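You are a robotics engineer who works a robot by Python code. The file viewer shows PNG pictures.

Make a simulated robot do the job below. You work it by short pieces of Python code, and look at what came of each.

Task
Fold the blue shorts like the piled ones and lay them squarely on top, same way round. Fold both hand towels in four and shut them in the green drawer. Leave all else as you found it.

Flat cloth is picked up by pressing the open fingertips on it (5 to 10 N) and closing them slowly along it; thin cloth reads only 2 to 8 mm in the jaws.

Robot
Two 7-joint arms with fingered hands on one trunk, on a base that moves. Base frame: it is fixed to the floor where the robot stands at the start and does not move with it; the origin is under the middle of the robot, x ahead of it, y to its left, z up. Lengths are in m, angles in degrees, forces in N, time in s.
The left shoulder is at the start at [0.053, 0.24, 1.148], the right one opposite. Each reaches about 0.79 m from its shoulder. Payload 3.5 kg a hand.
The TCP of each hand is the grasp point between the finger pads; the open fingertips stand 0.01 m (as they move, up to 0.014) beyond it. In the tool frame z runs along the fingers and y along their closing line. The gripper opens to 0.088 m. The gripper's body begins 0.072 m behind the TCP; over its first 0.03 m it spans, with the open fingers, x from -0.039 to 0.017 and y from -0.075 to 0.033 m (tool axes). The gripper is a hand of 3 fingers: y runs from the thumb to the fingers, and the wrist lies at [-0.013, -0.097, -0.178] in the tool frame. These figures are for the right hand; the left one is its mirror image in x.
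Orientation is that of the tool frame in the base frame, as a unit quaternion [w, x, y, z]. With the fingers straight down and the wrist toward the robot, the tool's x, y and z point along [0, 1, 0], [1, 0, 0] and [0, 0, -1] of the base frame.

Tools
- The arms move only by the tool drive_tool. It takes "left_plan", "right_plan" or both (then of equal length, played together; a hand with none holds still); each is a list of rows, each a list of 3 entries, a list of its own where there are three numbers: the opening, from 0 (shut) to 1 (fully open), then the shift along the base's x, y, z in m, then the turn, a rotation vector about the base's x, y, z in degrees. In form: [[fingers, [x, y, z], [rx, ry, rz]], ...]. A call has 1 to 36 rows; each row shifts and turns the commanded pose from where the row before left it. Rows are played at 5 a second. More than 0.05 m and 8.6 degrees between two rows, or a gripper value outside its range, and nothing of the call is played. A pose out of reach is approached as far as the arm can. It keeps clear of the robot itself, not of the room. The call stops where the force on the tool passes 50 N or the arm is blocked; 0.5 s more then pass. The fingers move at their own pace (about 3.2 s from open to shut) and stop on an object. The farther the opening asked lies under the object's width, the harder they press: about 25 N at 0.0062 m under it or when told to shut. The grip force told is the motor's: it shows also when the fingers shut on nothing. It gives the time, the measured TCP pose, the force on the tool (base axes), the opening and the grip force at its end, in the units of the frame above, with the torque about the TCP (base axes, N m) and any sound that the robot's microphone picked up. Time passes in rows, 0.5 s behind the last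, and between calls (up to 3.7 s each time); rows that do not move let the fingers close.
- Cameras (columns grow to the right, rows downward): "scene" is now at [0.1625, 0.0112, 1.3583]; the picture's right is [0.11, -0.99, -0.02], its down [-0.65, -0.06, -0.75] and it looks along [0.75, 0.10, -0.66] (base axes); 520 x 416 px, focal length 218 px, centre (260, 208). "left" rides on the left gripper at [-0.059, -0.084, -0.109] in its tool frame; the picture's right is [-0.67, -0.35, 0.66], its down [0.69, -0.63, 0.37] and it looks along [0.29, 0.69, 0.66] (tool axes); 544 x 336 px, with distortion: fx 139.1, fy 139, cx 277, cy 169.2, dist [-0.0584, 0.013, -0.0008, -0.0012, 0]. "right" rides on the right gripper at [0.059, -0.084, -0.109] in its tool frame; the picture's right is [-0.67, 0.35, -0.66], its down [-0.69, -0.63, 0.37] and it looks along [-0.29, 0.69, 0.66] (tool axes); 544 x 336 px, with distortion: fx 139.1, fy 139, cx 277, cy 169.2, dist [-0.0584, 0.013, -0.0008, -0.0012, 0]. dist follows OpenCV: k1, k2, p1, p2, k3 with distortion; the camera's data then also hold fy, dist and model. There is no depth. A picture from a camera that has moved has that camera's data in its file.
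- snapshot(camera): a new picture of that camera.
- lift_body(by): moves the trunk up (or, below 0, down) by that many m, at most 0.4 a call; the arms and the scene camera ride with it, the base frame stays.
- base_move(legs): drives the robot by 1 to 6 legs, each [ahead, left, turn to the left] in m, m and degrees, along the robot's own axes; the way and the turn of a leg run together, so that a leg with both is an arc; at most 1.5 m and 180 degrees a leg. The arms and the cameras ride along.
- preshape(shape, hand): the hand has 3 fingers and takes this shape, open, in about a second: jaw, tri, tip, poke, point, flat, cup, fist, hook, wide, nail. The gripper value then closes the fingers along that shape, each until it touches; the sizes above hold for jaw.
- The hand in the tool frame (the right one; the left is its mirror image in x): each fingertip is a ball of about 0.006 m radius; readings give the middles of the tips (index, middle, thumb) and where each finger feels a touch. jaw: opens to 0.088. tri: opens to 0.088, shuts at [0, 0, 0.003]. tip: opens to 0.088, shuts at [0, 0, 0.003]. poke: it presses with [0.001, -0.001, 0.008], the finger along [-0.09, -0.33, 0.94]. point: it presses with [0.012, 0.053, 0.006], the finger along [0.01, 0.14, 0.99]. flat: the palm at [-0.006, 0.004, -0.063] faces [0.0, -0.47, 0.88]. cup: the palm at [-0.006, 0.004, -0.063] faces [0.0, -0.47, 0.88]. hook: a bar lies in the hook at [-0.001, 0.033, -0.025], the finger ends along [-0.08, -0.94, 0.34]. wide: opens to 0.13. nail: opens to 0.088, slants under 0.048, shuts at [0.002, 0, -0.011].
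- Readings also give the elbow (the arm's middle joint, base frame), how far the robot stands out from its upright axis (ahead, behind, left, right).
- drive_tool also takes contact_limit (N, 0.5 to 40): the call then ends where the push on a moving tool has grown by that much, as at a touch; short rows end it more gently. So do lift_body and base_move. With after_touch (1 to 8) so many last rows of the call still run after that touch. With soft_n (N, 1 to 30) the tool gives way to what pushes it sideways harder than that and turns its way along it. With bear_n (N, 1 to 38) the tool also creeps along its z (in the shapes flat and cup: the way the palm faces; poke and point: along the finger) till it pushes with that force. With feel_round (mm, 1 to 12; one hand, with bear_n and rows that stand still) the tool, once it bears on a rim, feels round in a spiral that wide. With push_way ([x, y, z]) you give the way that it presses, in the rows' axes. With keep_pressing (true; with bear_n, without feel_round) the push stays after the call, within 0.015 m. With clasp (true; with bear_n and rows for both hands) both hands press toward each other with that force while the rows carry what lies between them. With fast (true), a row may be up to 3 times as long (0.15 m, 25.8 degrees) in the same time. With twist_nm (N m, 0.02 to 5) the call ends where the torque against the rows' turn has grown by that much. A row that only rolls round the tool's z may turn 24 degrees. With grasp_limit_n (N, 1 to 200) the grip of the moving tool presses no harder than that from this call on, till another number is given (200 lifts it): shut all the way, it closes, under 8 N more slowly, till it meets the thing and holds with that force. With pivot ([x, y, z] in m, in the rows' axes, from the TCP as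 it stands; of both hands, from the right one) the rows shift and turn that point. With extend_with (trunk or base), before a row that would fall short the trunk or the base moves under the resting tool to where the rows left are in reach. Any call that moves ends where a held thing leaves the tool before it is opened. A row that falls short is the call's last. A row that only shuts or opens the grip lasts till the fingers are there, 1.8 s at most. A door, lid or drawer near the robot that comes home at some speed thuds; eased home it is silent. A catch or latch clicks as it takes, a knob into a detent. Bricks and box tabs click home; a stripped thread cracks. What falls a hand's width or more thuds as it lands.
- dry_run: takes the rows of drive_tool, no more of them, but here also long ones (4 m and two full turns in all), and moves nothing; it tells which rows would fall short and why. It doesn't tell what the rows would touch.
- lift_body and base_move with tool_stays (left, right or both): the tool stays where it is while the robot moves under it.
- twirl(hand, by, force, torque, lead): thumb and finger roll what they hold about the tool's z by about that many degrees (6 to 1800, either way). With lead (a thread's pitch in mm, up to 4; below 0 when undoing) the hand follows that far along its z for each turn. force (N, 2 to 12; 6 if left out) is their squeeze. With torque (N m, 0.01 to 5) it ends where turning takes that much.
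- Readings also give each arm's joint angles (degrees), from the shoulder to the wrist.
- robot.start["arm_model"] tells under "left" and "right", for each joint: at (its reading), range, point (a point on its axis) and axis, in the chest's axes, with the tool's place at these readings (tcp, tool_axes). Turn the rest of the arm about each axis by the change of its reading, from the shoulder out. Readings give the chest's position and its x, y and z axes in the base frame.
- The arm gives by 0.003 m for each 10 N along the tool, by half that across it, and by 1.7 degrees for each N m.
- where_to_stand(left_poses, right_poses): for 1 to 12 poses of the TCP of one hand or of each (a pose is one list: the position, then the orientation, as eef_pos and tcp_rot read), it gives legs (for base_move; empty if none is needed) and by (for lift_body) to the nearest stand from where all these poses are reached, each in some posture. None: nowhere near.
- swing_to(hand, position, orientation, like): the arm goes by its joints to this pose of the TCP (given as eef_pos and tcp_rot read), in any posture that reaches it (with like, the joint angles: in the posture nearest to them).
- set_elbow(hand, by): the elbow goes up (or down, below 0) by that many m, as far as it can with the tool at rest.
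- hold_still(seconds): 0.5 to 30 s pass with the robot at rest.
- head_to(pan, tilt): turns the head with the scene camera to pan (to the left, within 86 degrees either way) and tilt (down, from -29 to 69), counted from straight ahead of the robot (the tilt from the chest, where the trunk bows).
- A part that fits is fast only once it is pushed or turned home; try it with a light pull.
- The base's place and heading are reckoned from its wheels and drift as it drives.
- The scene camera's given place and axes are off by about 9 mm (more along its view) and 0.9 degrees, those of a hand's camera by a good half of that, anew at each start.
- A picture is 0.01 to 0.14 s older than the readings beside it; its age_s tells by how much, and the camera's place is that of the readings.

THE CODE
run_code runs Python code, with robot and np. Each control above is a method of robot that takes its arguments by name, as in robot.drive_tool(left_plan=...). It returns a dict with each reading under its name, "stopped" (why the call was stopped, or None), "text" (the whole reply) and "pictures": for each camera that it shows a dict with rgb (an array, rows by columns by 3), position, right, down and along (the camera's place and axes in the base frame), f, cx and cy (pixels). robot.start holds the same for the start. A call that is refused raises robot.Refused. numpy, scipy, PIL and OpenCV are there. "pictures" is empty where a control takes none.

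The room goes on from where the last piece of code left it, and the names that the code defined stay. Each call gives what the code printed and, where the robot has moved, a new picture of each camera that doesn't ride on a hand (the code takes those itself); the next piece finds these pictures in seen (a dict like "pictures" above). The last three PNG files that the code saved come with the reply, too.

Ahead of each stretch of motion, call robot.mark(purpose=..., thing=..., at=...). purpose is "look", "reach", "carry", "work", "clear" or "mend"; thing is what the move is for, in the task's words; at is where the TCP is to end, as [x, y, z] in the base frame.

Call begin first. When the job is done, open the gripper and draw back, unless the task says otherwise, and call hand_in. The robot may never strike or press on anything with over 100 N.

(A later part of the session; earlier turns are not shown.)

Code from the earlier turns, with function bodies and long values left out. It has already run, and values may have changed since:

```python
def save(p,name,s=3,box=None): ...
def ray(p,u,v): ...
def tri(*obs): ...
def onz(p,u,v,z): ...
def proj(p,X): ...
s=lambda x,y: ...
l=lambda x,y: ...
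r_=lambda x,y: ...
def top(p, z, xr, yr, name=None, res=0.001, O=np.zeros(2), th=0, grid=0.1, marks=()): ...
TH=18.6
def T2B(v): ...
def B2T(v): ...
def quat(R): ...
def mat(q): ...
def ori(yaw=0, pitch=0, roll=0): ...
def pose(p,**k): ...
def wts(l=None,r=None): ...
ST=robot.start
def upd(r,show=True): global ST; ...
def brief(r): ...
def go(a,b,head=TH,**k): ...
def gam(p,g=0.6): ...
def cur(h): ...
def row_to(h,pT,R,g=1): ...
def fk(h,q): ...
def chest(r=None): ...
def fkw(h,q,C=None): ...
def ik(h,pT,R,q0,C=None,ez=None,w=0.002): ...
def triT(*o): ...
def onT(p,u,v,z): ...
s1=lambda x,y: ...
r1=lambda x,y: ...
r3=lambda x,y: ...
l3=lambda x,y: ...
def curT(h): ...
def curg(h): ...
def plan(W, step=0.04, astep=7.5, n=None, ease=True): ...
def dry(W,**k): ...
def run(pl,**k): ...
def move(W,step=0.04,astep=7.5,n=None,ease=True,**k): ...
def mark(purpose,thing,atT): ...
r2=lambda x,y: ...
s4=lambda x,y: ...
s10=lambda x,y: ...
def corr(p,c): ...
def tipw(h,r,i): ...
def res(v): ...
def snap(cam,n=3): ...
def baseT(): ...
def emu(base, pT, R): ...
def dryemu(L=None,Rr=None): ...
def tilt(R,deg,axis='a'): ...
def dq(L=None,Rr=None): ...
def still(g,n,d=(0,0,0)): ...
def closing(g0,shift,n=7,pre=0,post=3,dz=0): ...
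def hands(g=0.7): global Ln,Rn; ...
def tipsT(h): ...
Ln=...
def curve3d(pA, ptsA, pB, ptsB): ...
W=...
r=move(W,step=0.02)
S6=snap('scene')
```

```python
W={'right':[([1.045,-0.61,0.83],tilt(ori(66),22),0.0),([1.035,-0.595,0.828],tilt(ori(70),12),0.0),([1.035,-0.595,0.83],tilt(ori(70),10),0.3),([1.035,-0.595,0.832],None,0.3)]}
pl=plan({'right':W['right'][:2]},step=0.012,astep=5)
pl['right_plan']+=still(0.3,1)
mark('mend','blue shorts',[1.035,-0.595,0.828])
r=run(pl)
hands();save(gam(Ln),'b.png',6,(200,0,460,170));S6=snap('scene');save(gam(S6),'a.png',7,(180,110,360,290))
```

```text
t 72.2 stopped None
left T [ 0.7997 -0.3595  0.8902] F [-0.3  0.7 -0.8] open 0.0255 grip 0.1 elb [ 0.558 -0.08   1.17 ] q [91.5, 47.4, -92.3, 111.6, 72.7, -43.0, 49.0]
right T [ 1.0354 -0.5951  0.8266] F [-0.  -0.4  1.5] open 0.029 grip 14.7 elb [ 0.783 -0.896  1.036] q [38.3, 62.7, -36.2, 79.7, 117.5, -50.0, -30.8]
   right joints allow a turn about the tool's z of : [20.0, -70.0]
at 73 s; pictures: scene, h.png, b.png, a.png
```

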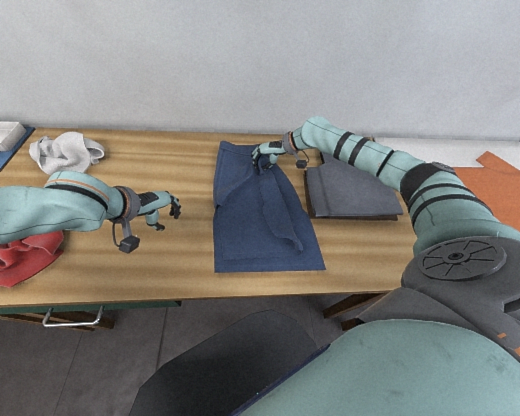

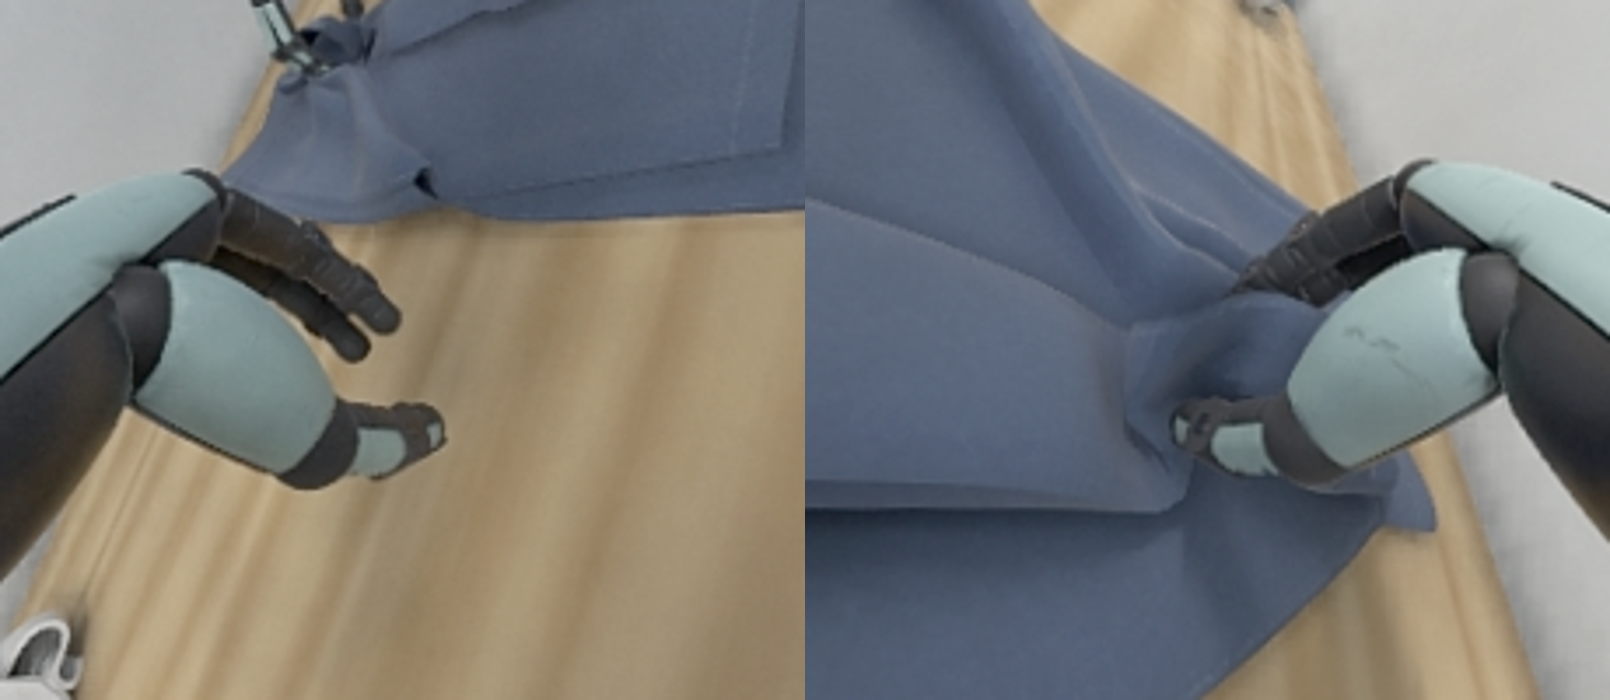

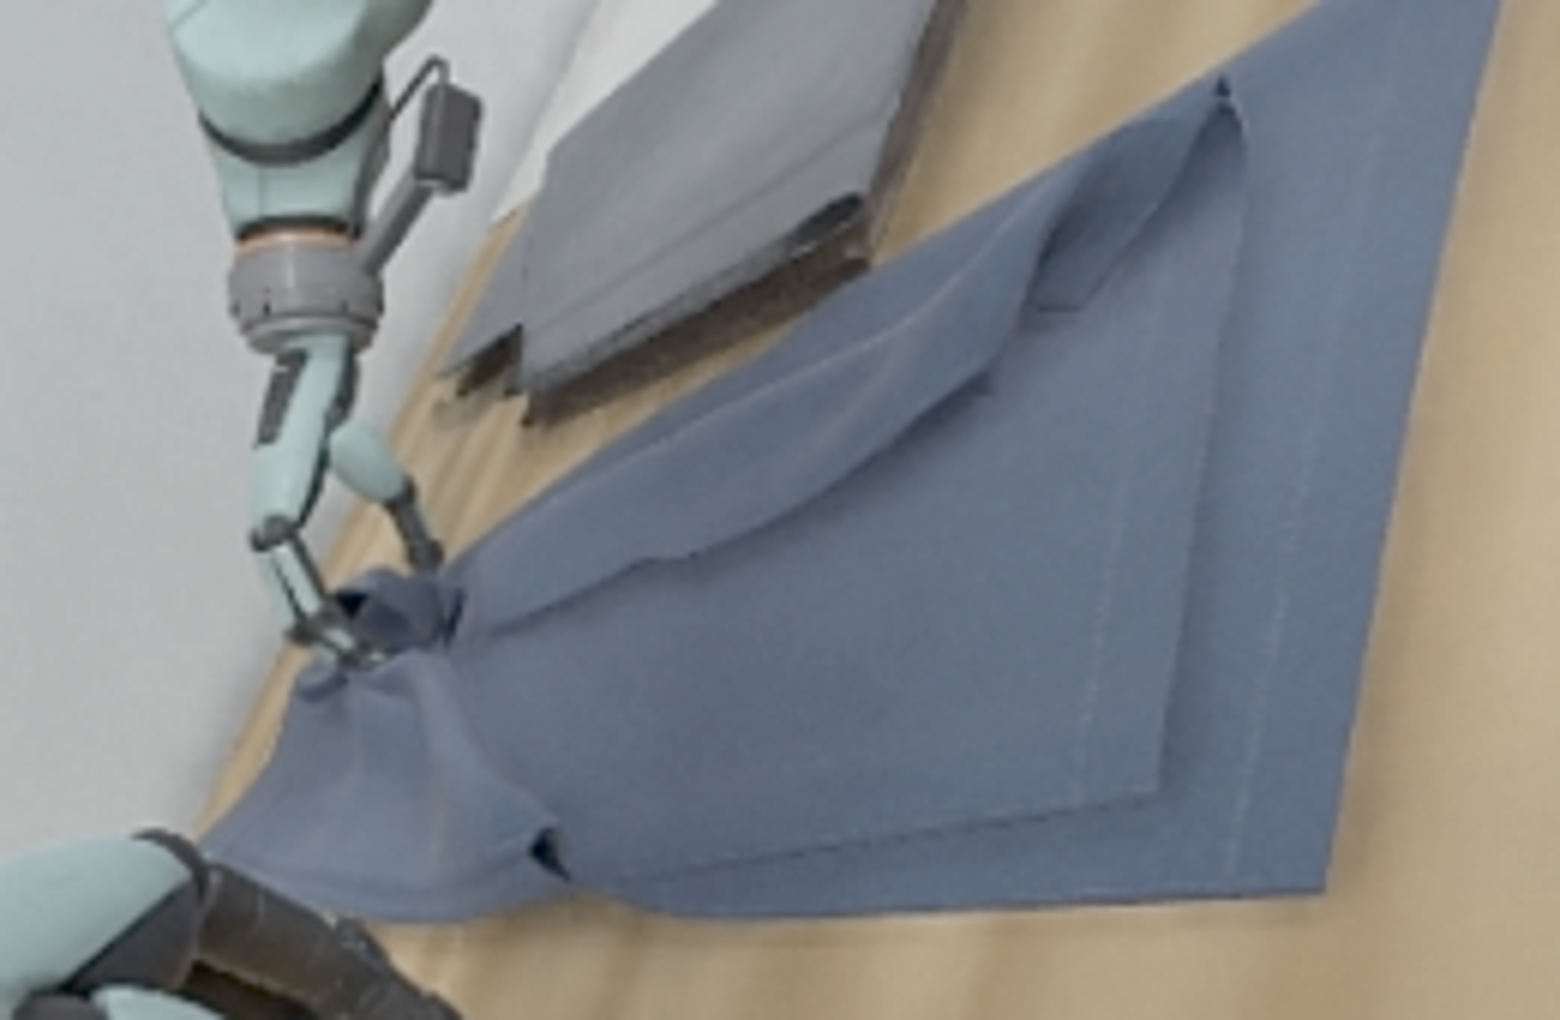

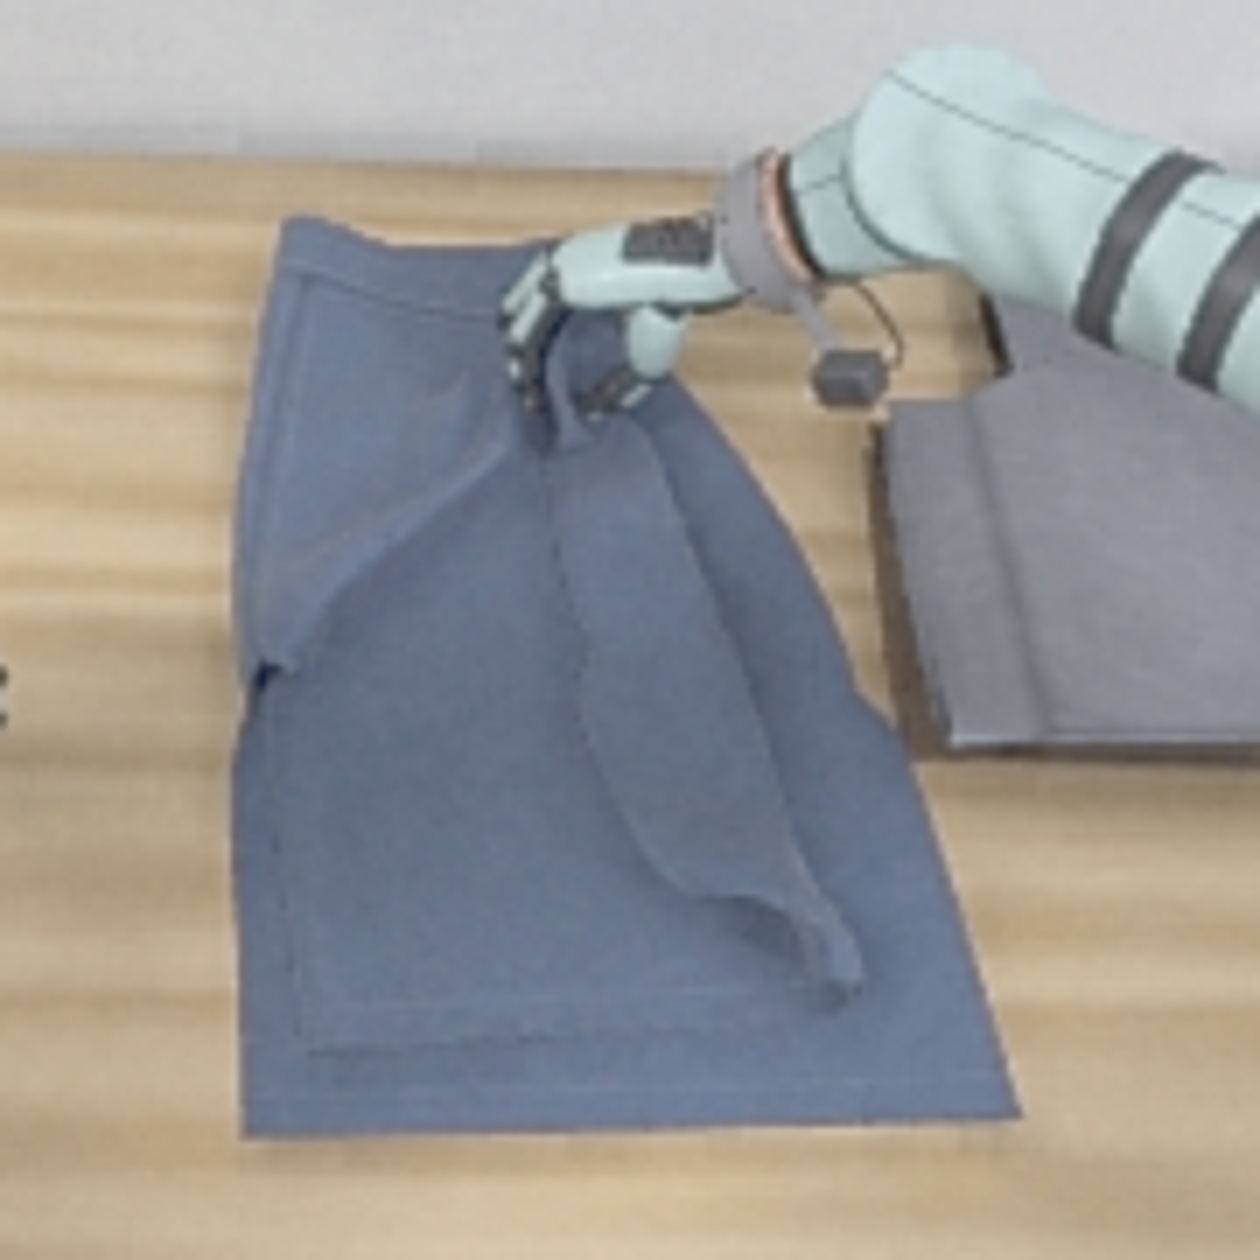

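```python
W={'right':[([1.036,-0.597,0.837],tilt(ori(70),8),0.28),([1.036,-0.598,0.838],None,0.0),([1.036,-0.598,0.838],None,0.0)],
   'left':[([0.79,-0.42,0.89],ori(-40),0.4),([0.775,-0.58,0.88],ori(-50),0.65),([0.775,-0.625,0.865],ori(-52),0.7)]}
t=dry(W,step=0.03)
mark('mend','blue shorts',[0.775,-0.625,0.865])
Lp=Ln
r=move(W,step=0.03)
hands();save(gam(Ln),'b.png',6,(170,80,400,280));print(np.round(tipsT('left'),4))
top(gam(Ln),0.815,(0.68,0.95),(-0.78,-0.45),'c.png',th=TH,grid=0.05,res=0.0004,marks=tipsT('left'))
```

```text
11 rows: every row is in reach
t 75.8 stopped None
left T [ 0.7747 -0.625   0.8647] F [ 0.4  0.4 -0.4] open 0.0623 grip 0.1 elb [ 0.657 -0.275  1.13 ] q [96.3, 4.8, -90.5, 92.1, 71.3, -50.9, 57.7]
right T [ 1.0356 -0.5975  0.8378] F [-0.6  1.1 -0.6] open 0.0 grip 24.7 elb [ 0.792 -0.894  1.052] q [41.9, 64.9, -39.6, 81.7, 113.8, -52.4, -23.9]
   left joints allow a turn about the tool's z of : [70.0, -50.0]
   right joints allow a turn about the tool's z of : [20.0, -80.0]
[[ 0.793  -0.6563  0.8609]
 [ 0.8046 -0.6472  0.8615]
 [ 0.752  -0.5954  0.8617]]
at 76 s; pictures: scene, h.png, b.png, c.png
```

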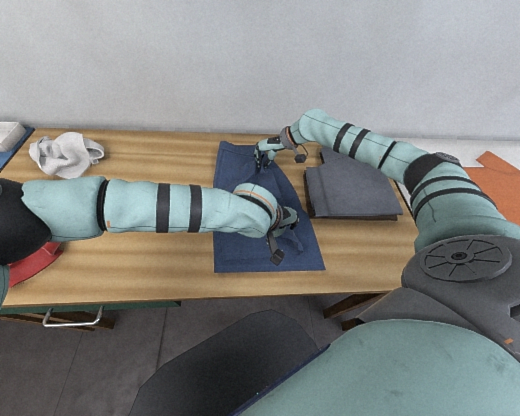

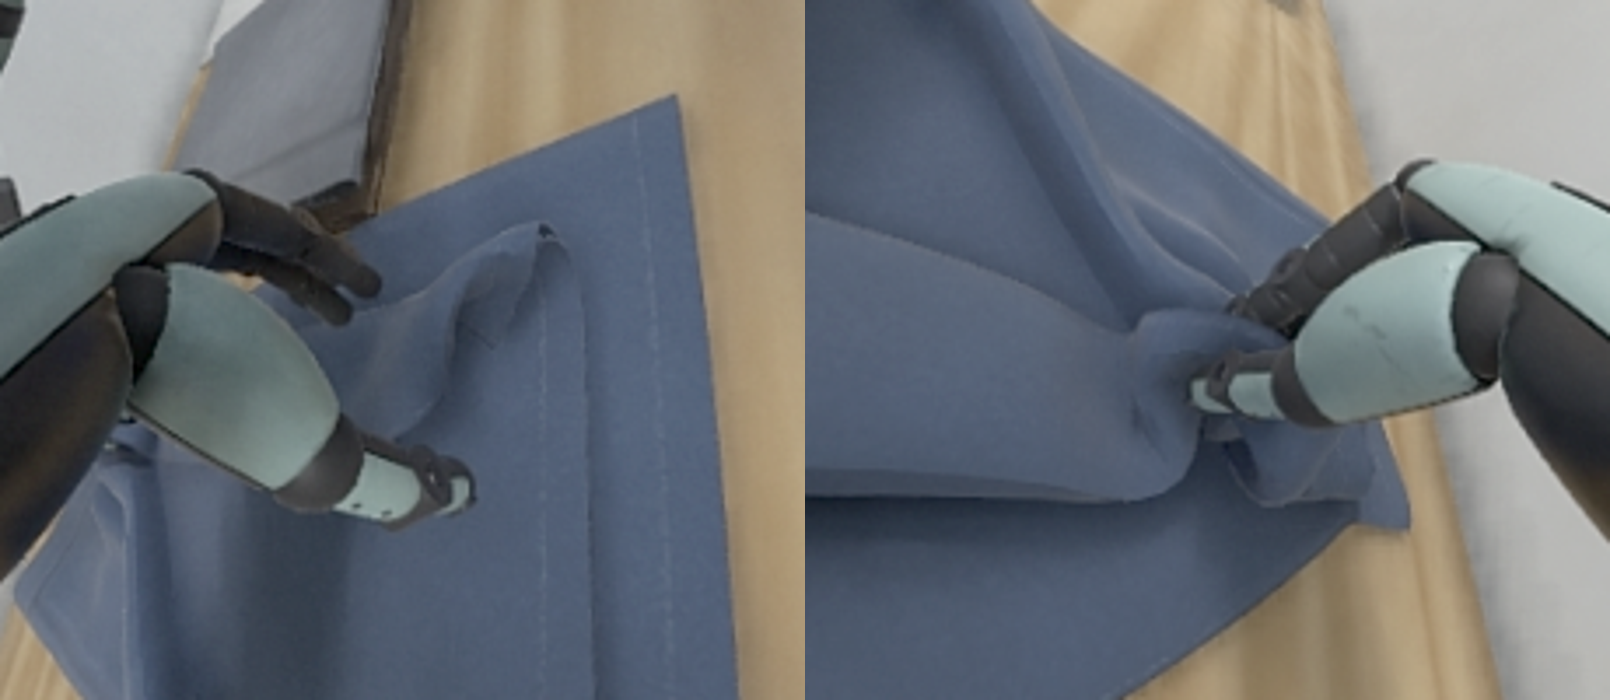

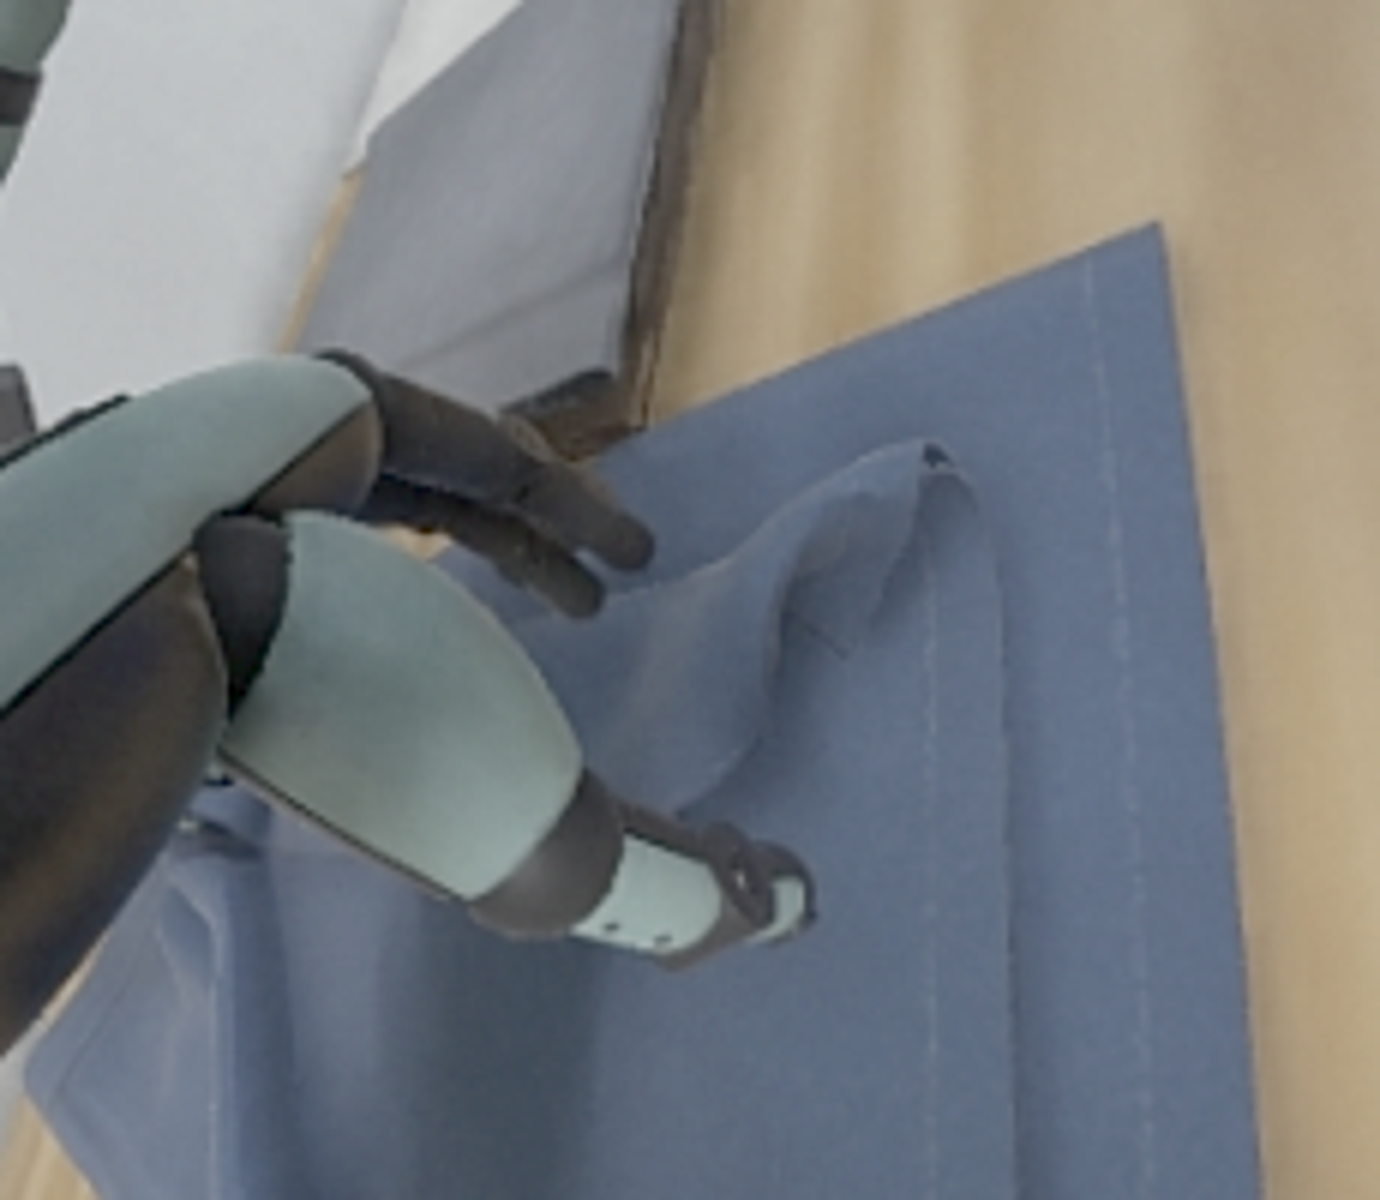

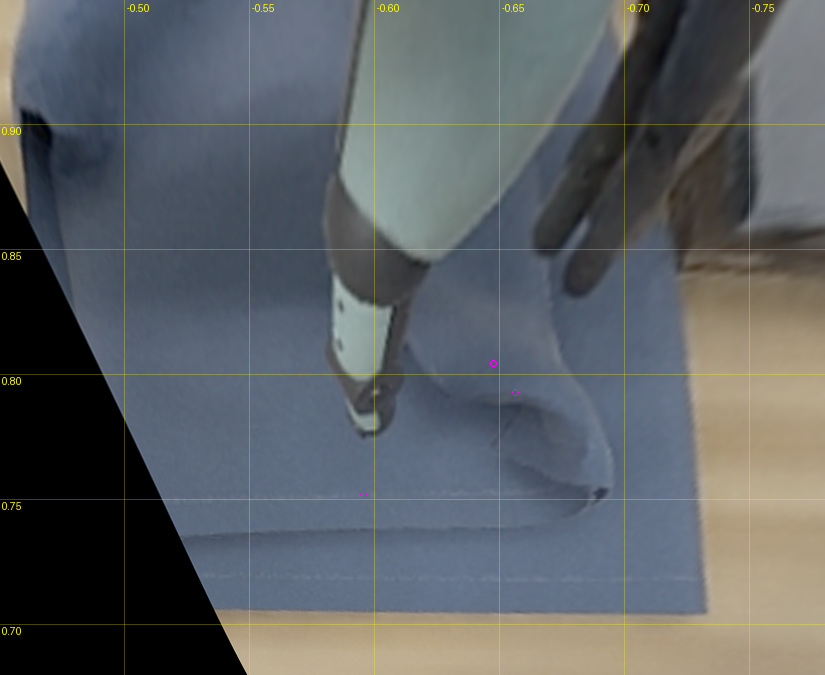

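```python
lp=lambda x,y:(200+x/6-.5,y/6-.5);ln=lambda x,y:(170+x/6-.5,80+y/6-.5)
print('corner',triT((Lp,*lp(1080,310)),(Ln,*ln(848,657))),'crease',triT((Lp,*lp(1222,80)),(Ln,*ln(928,445))))
_=curve3d(Ln,[ln(*q) for q in [(690,806),(750,748),(775,690),(780,620),(800,550)]],Lp,[lp(*q) for q in [(800,505),(900,432),(985,365),(1020,310),(1038,255),(1062,205),(1082,172)]])
```

```text
corner (array([ 0.7773, -0.6499,  0.8045]), [0.0001, 0.0001]) crease (array([ 0.7507, -0.6882,  0.8229]), [0.0001, 0.0001])
(array([ 0.808 , -0.6142,  0.816 ]), [0.0001, 0.0001])
(array([ 0.7793, -0.6234,  0.836 ]), [0.0, 0.0])
(array([ 0.7885, -0.6399,  0.8167]), [0.0006, 0.0006])
(array([ 0.7717, -0.6466,  0.8408]), [0.0, 0.0])
(array([ 0.8025, -0.6864,  0.7881]), [0.0001, 0.0001])
at 76 s; pictures: none, as the robot has not moved
```

```python
mark('mend','blue shorts',[0.784,-0.644,0.824])
pl=plan({'left':[([0.781,-0.64,0.85],ori(-46),0.5),([0.781,-0.641,0.8235],ori(-45),0.5)]},step=0.015)
pl['left_plan']+=closing(0.5,[0.004,-0.004,0],n=4,post=1)
r=run(pl)
hands();save(gam(Ln),'b.png',6,(170,80,400,280))
```

```text
t 78.1 stopped None
left T [ 0.7852 -0.645   0.8241] F [0.3 0.5 0.5] open 0.0 grip 0.0 elb [ 0.652 -0.303  1.095] q [91.4, -2.2, -92.5, 83.9, 63.2, -52.6, 66.2]
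right T [ 1.036  -0.5977  0.8379] F [-0.1  1.2 -0.3] open 0.0 grip 25.8 elb [ 0.792 -0.894  1.052] q [42.0, 64.9, -39.6, 81.6, 113.9, -52.5, -24.0]
   left joints allow a turn about the tool's z of : [20.0, -40.0]
at 78 s; pictures: scene, h.png, b.png
```

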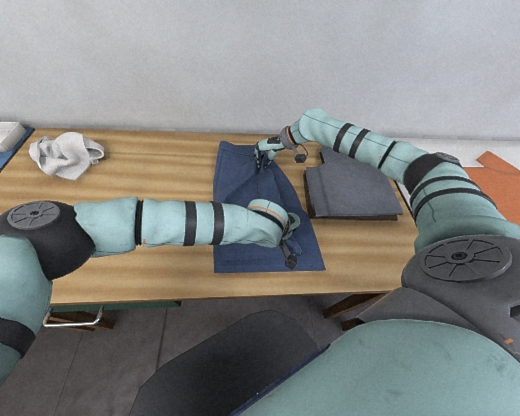

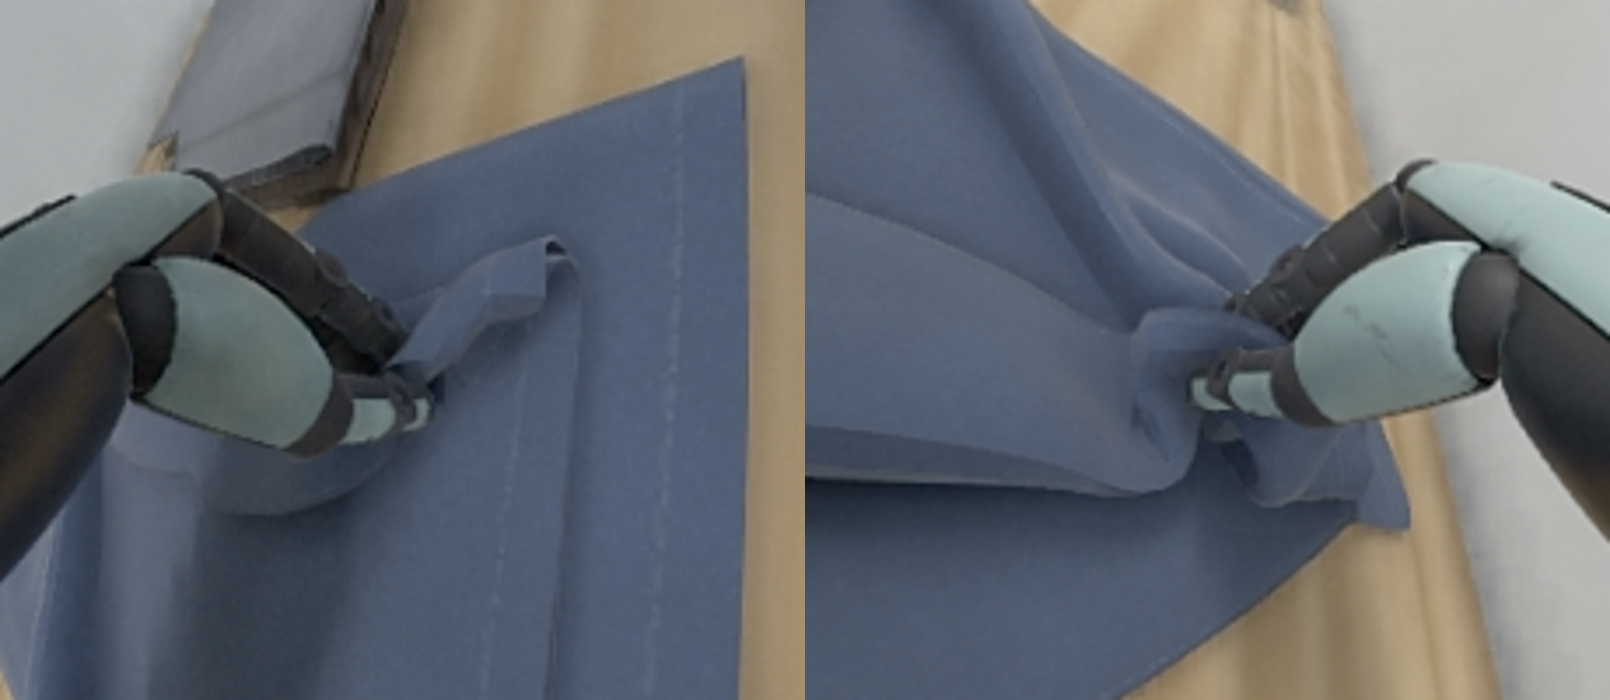

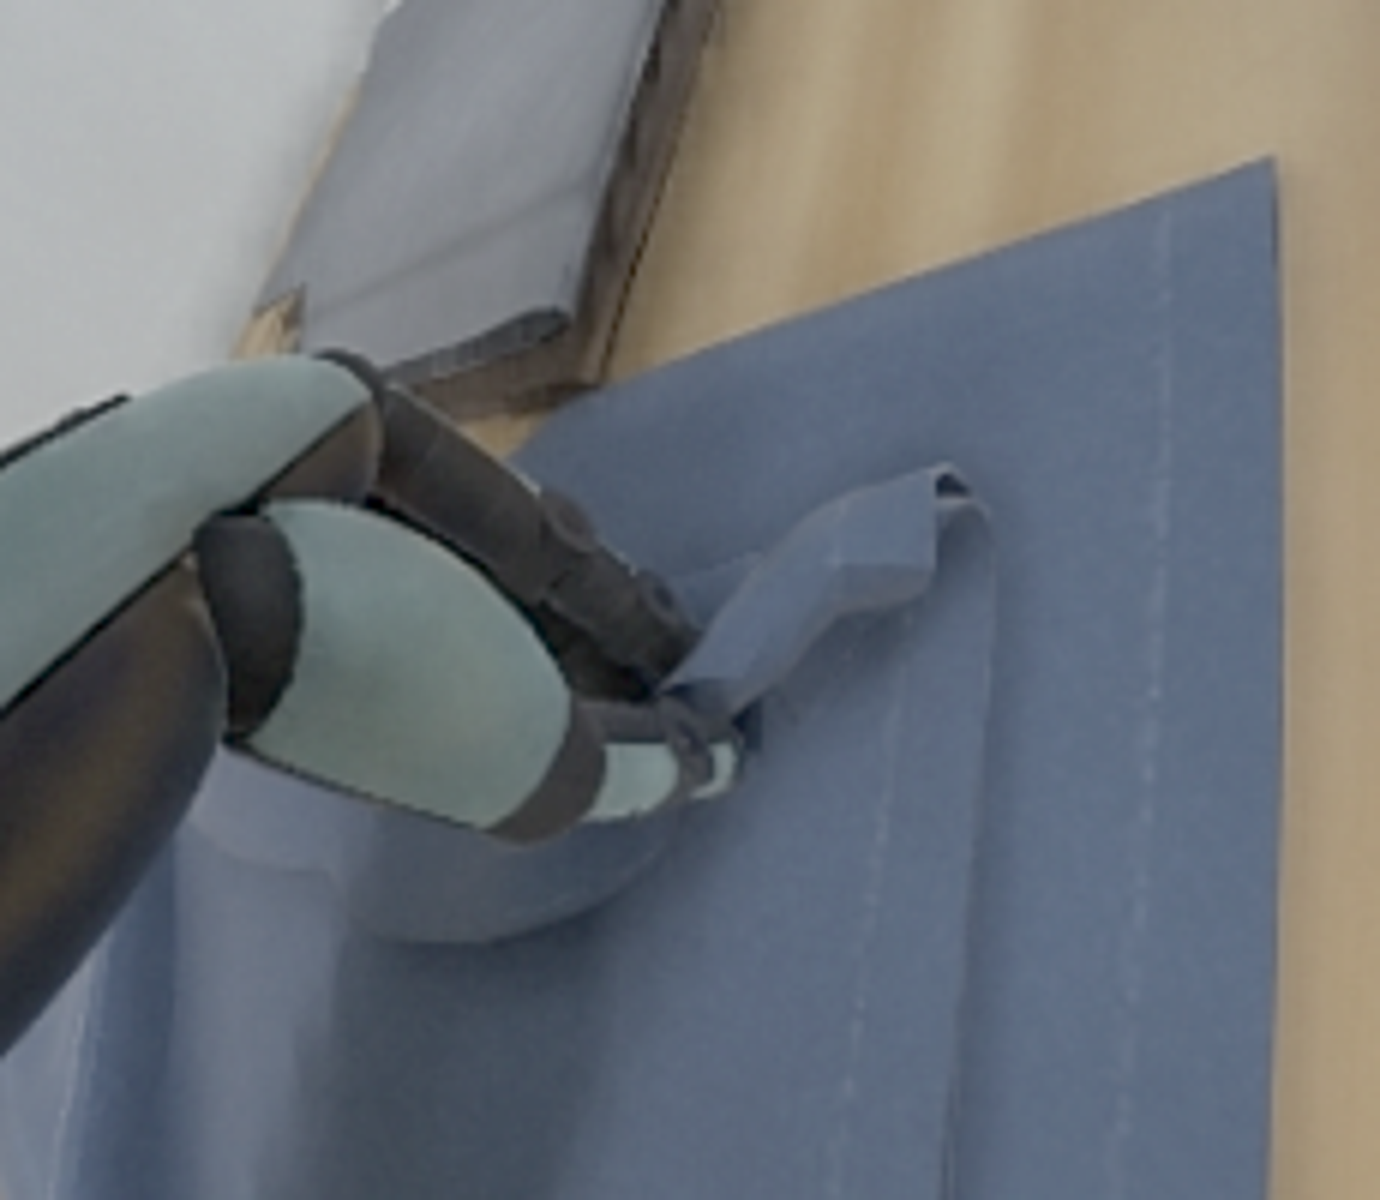

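```python
W={'left':[(None,None,0),([0.778,-0.625,0.88],ori(-50),0),([0.768,-0.565,0.99],ori(-60),0)],
   'right':[(None,None,0),([1.042,-0.58,0.875],tilt(ori(70),8),0),([1.05,-0.53,0.95],tilt(ori(70),10),0)]}
t=dry(W,step=0.025)
if t.startswith('every'):
    mark('mend','blue shorts',[1.05,-0.53,0.95])
    pl=plan(W,step=0.025)
    for k in pl: pl[k]=still(0,2)+pl[k]
    r=run(pl)
    hands();save(gam(Ln),'b.png',3);save(gam(Rn),'a.png',3)
```

```text
9 rows: every row is in reach
t 82.2 stopped None
left T [ 0.7673 -0.5653  0.9901] F [ 0.5  0.3 -0.4] open 0.0 grip 25.2 elb [ 0.638 -0.204  1.217] q [106.5, 22.7, -81.6, 105.3, 95.3, -52.4, 39.7]
right T [ 1.0502 -0.53    0.9501] F [-2.  -0.4 -1.3] open 0.0 grip 25.1 elb [ 0.824 -0.861  1.096] q [57.4, 64.6, -41.7, 83.2, 113.7, -60.4, -7.8]
   left joints allow a turn about the tool's z of : [100.0, -60.0]
   right joints allow a turn about the tool's z of : [130.0, -70.0]
at 82 s; pictures: scene, h.png, b.png, a.png
```

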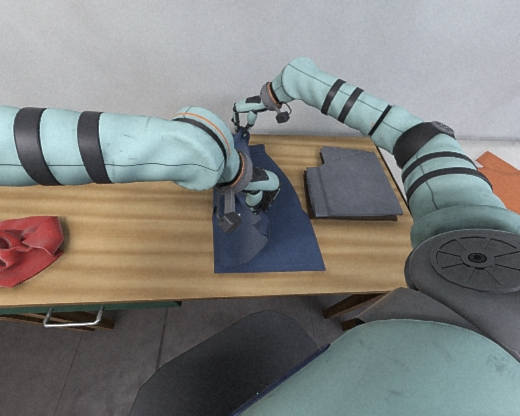

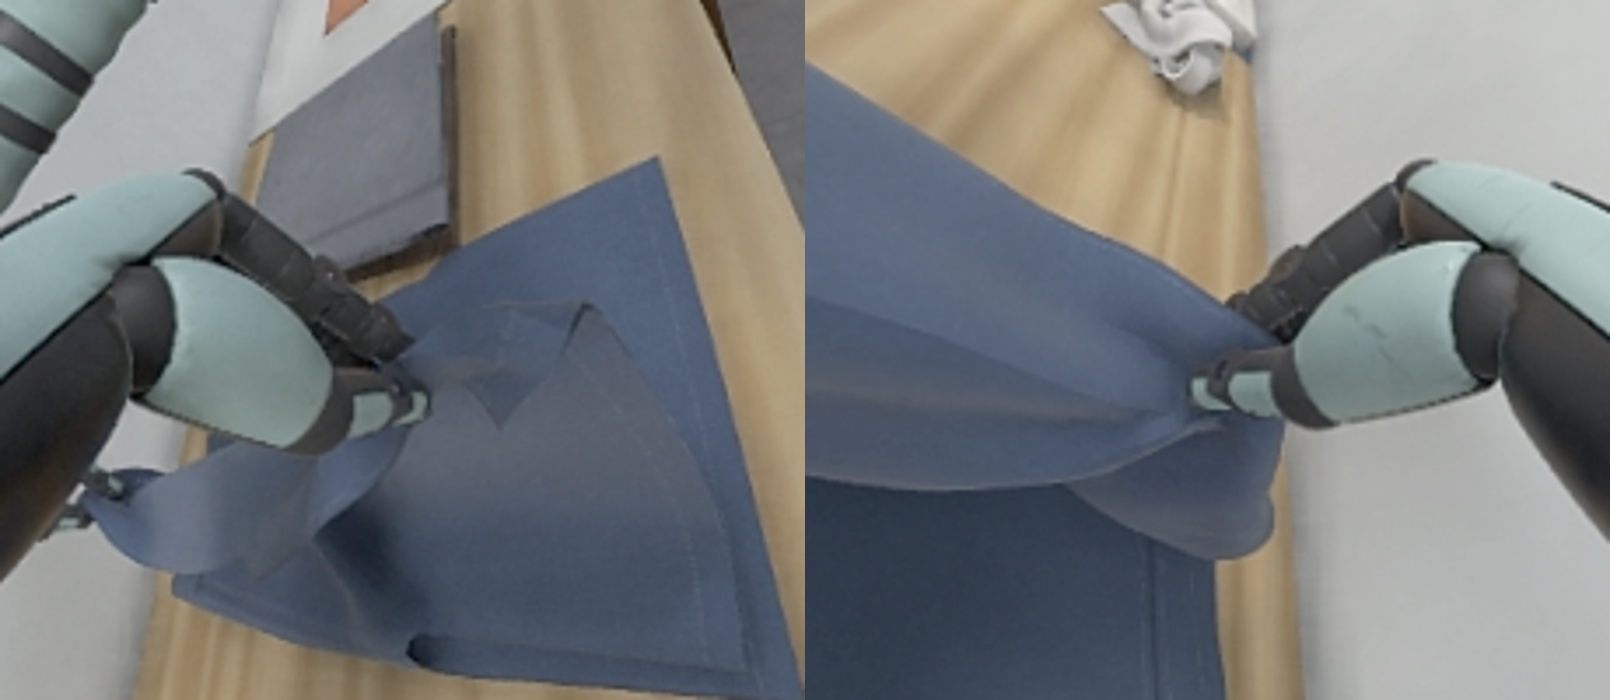

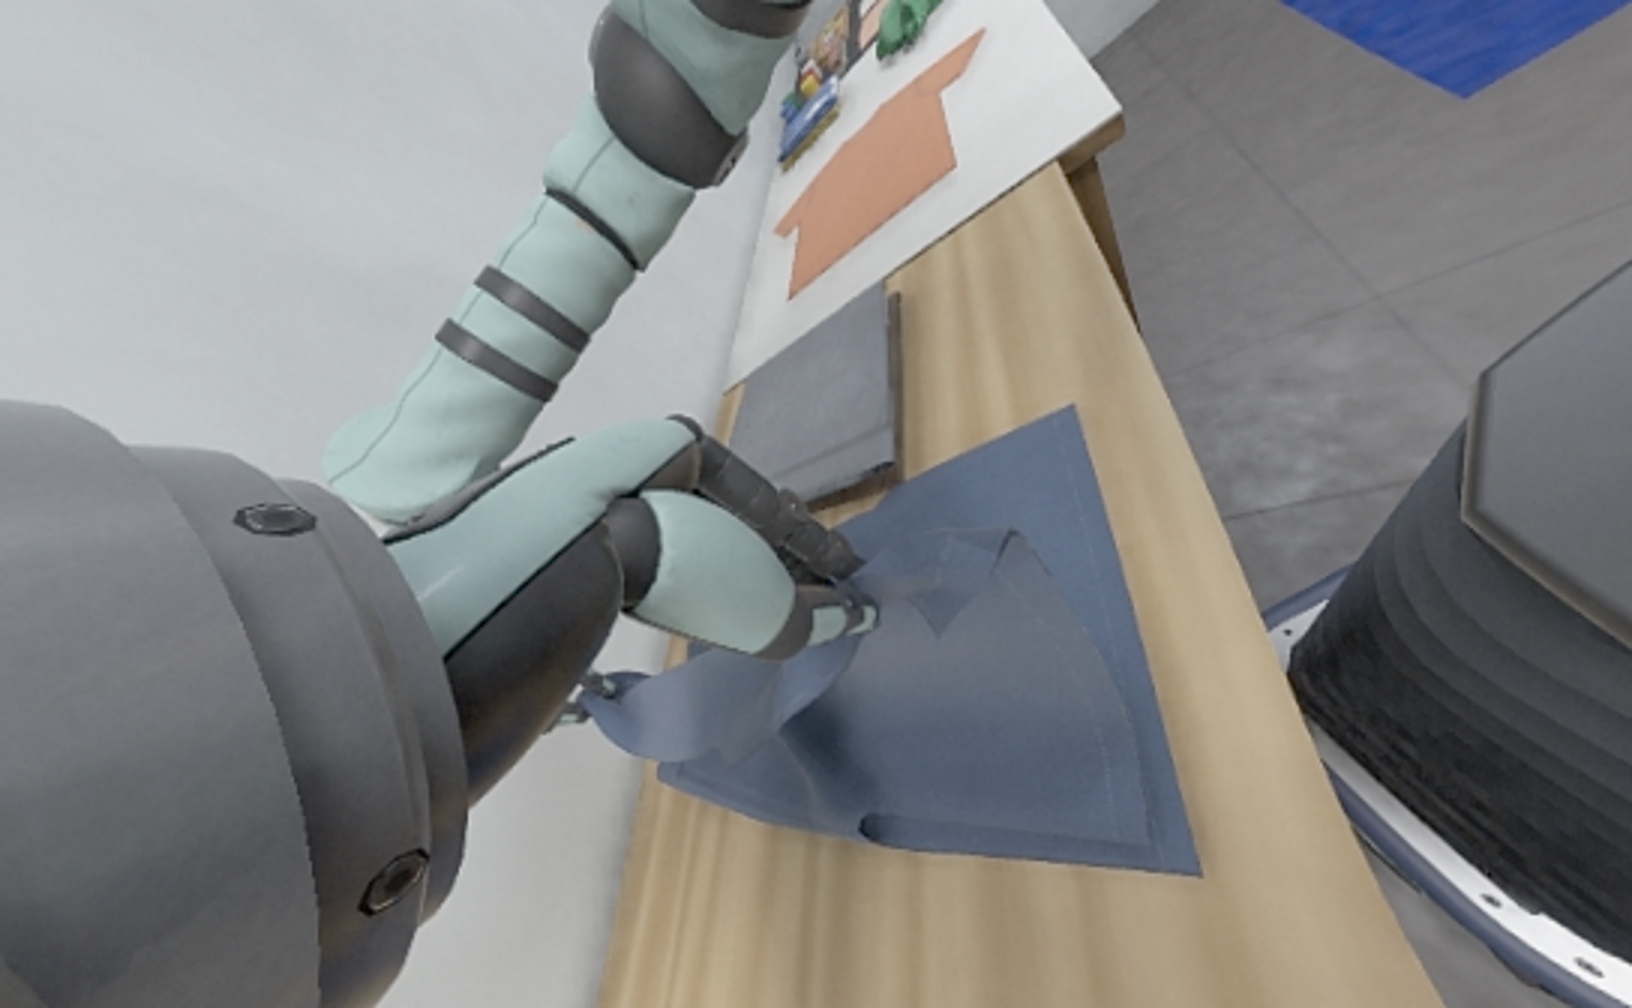

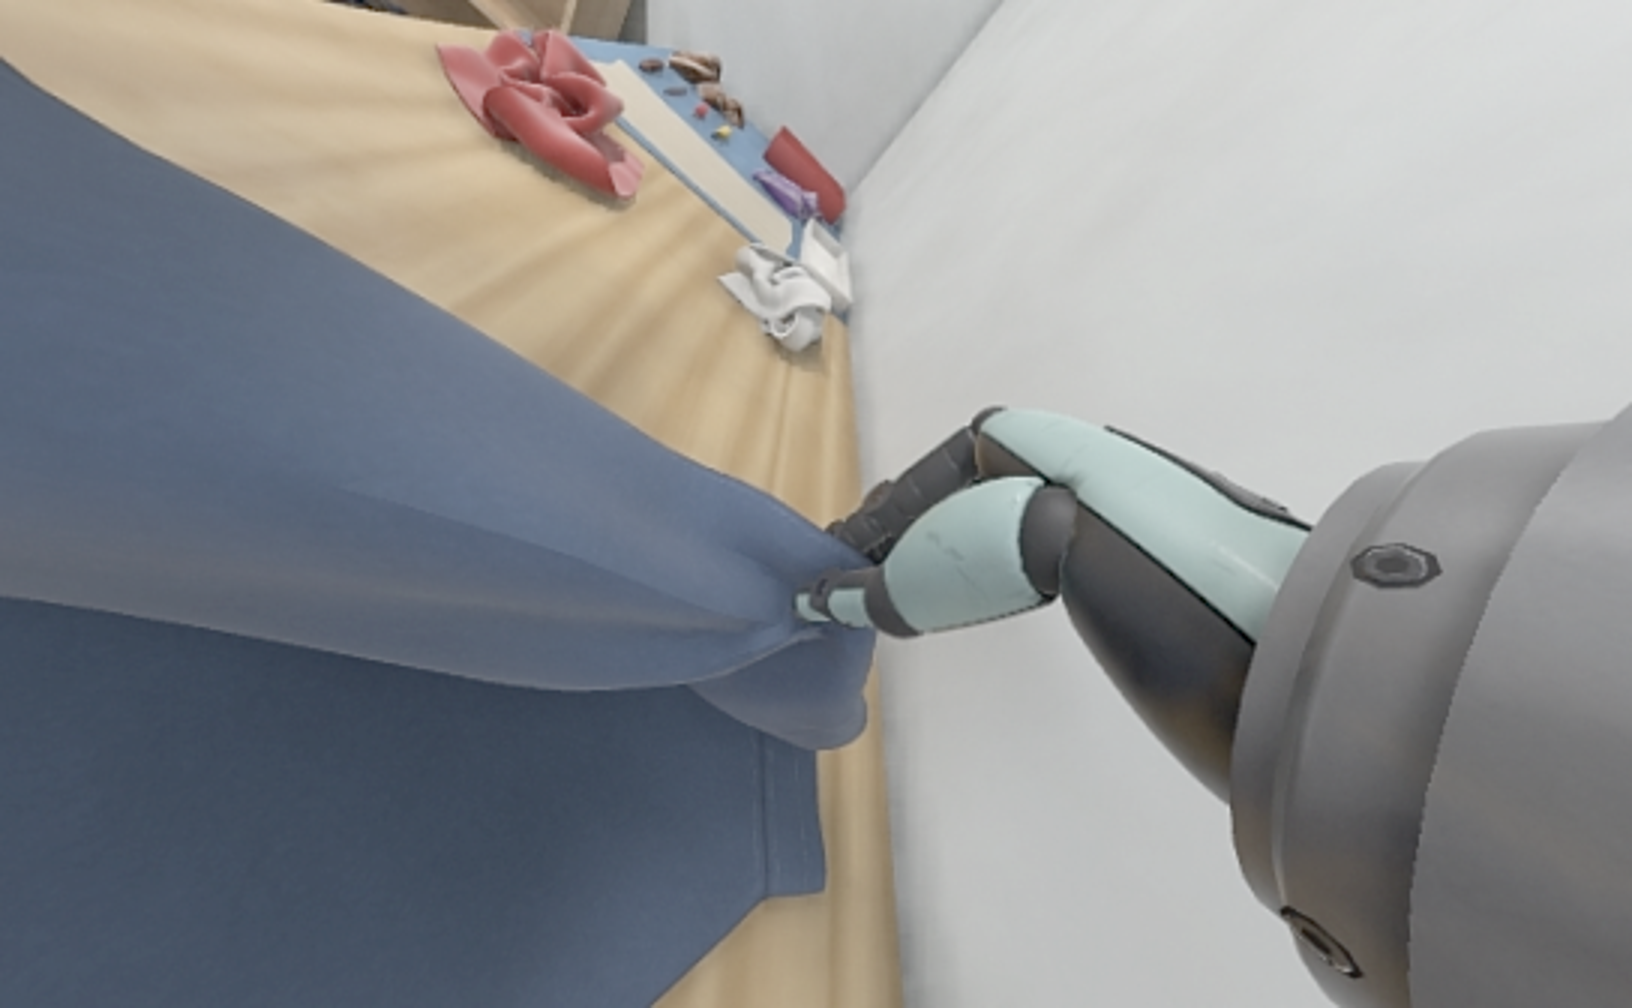

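```python
W={'left':[([0.755,-0.50,1.045],ori(-68),0),([0.748,-0.435,1.065],ori(-72),0)],
   'right':[([1.065,-0.475,0.99],tilt(ori(70),10),0),([1.072,-0.42,1.005],tilt(ori(70),10),0)]}
t=dry(W,step=0.025)
if t.startswith('every'):
    mark('mend','blue shorts',[1.072,-0.42,1.005])
    r=move(W,step=0.025)
    hands();save(gam(Ln),'b.png',3);save(gam(Rn),'a.png',3)
```

```text
7 rows: every row is in reach
t 84.4 stopped None
left T [ 0.7501 -0.4337  1.0649] F [10.4 -0.4 -3.2] open 0.0 grip 25.0 elb [ 0.569 -0.1    1.227] q [100.9, 46.1, -69.4, 111.4, 127.1, -65.4, 5.9]
right T [ 1.0691 -0.4184  1.0058] F [-9.5 -1.1  2.2] open 0.0 grip 25.3 elb [ 0.856 -0.757  1.12 ] q [75.3, 49.3, -46.9, 66.7, 110.6, -67.3, -0.1]
   left joints allow a turn about the tool's z of : [60.0, -150.0]
   right joints allow a turn about the tool's z of : [130.0, -30.0]
at 84 s; pictures: scene, h.png, b.png, a.png
```

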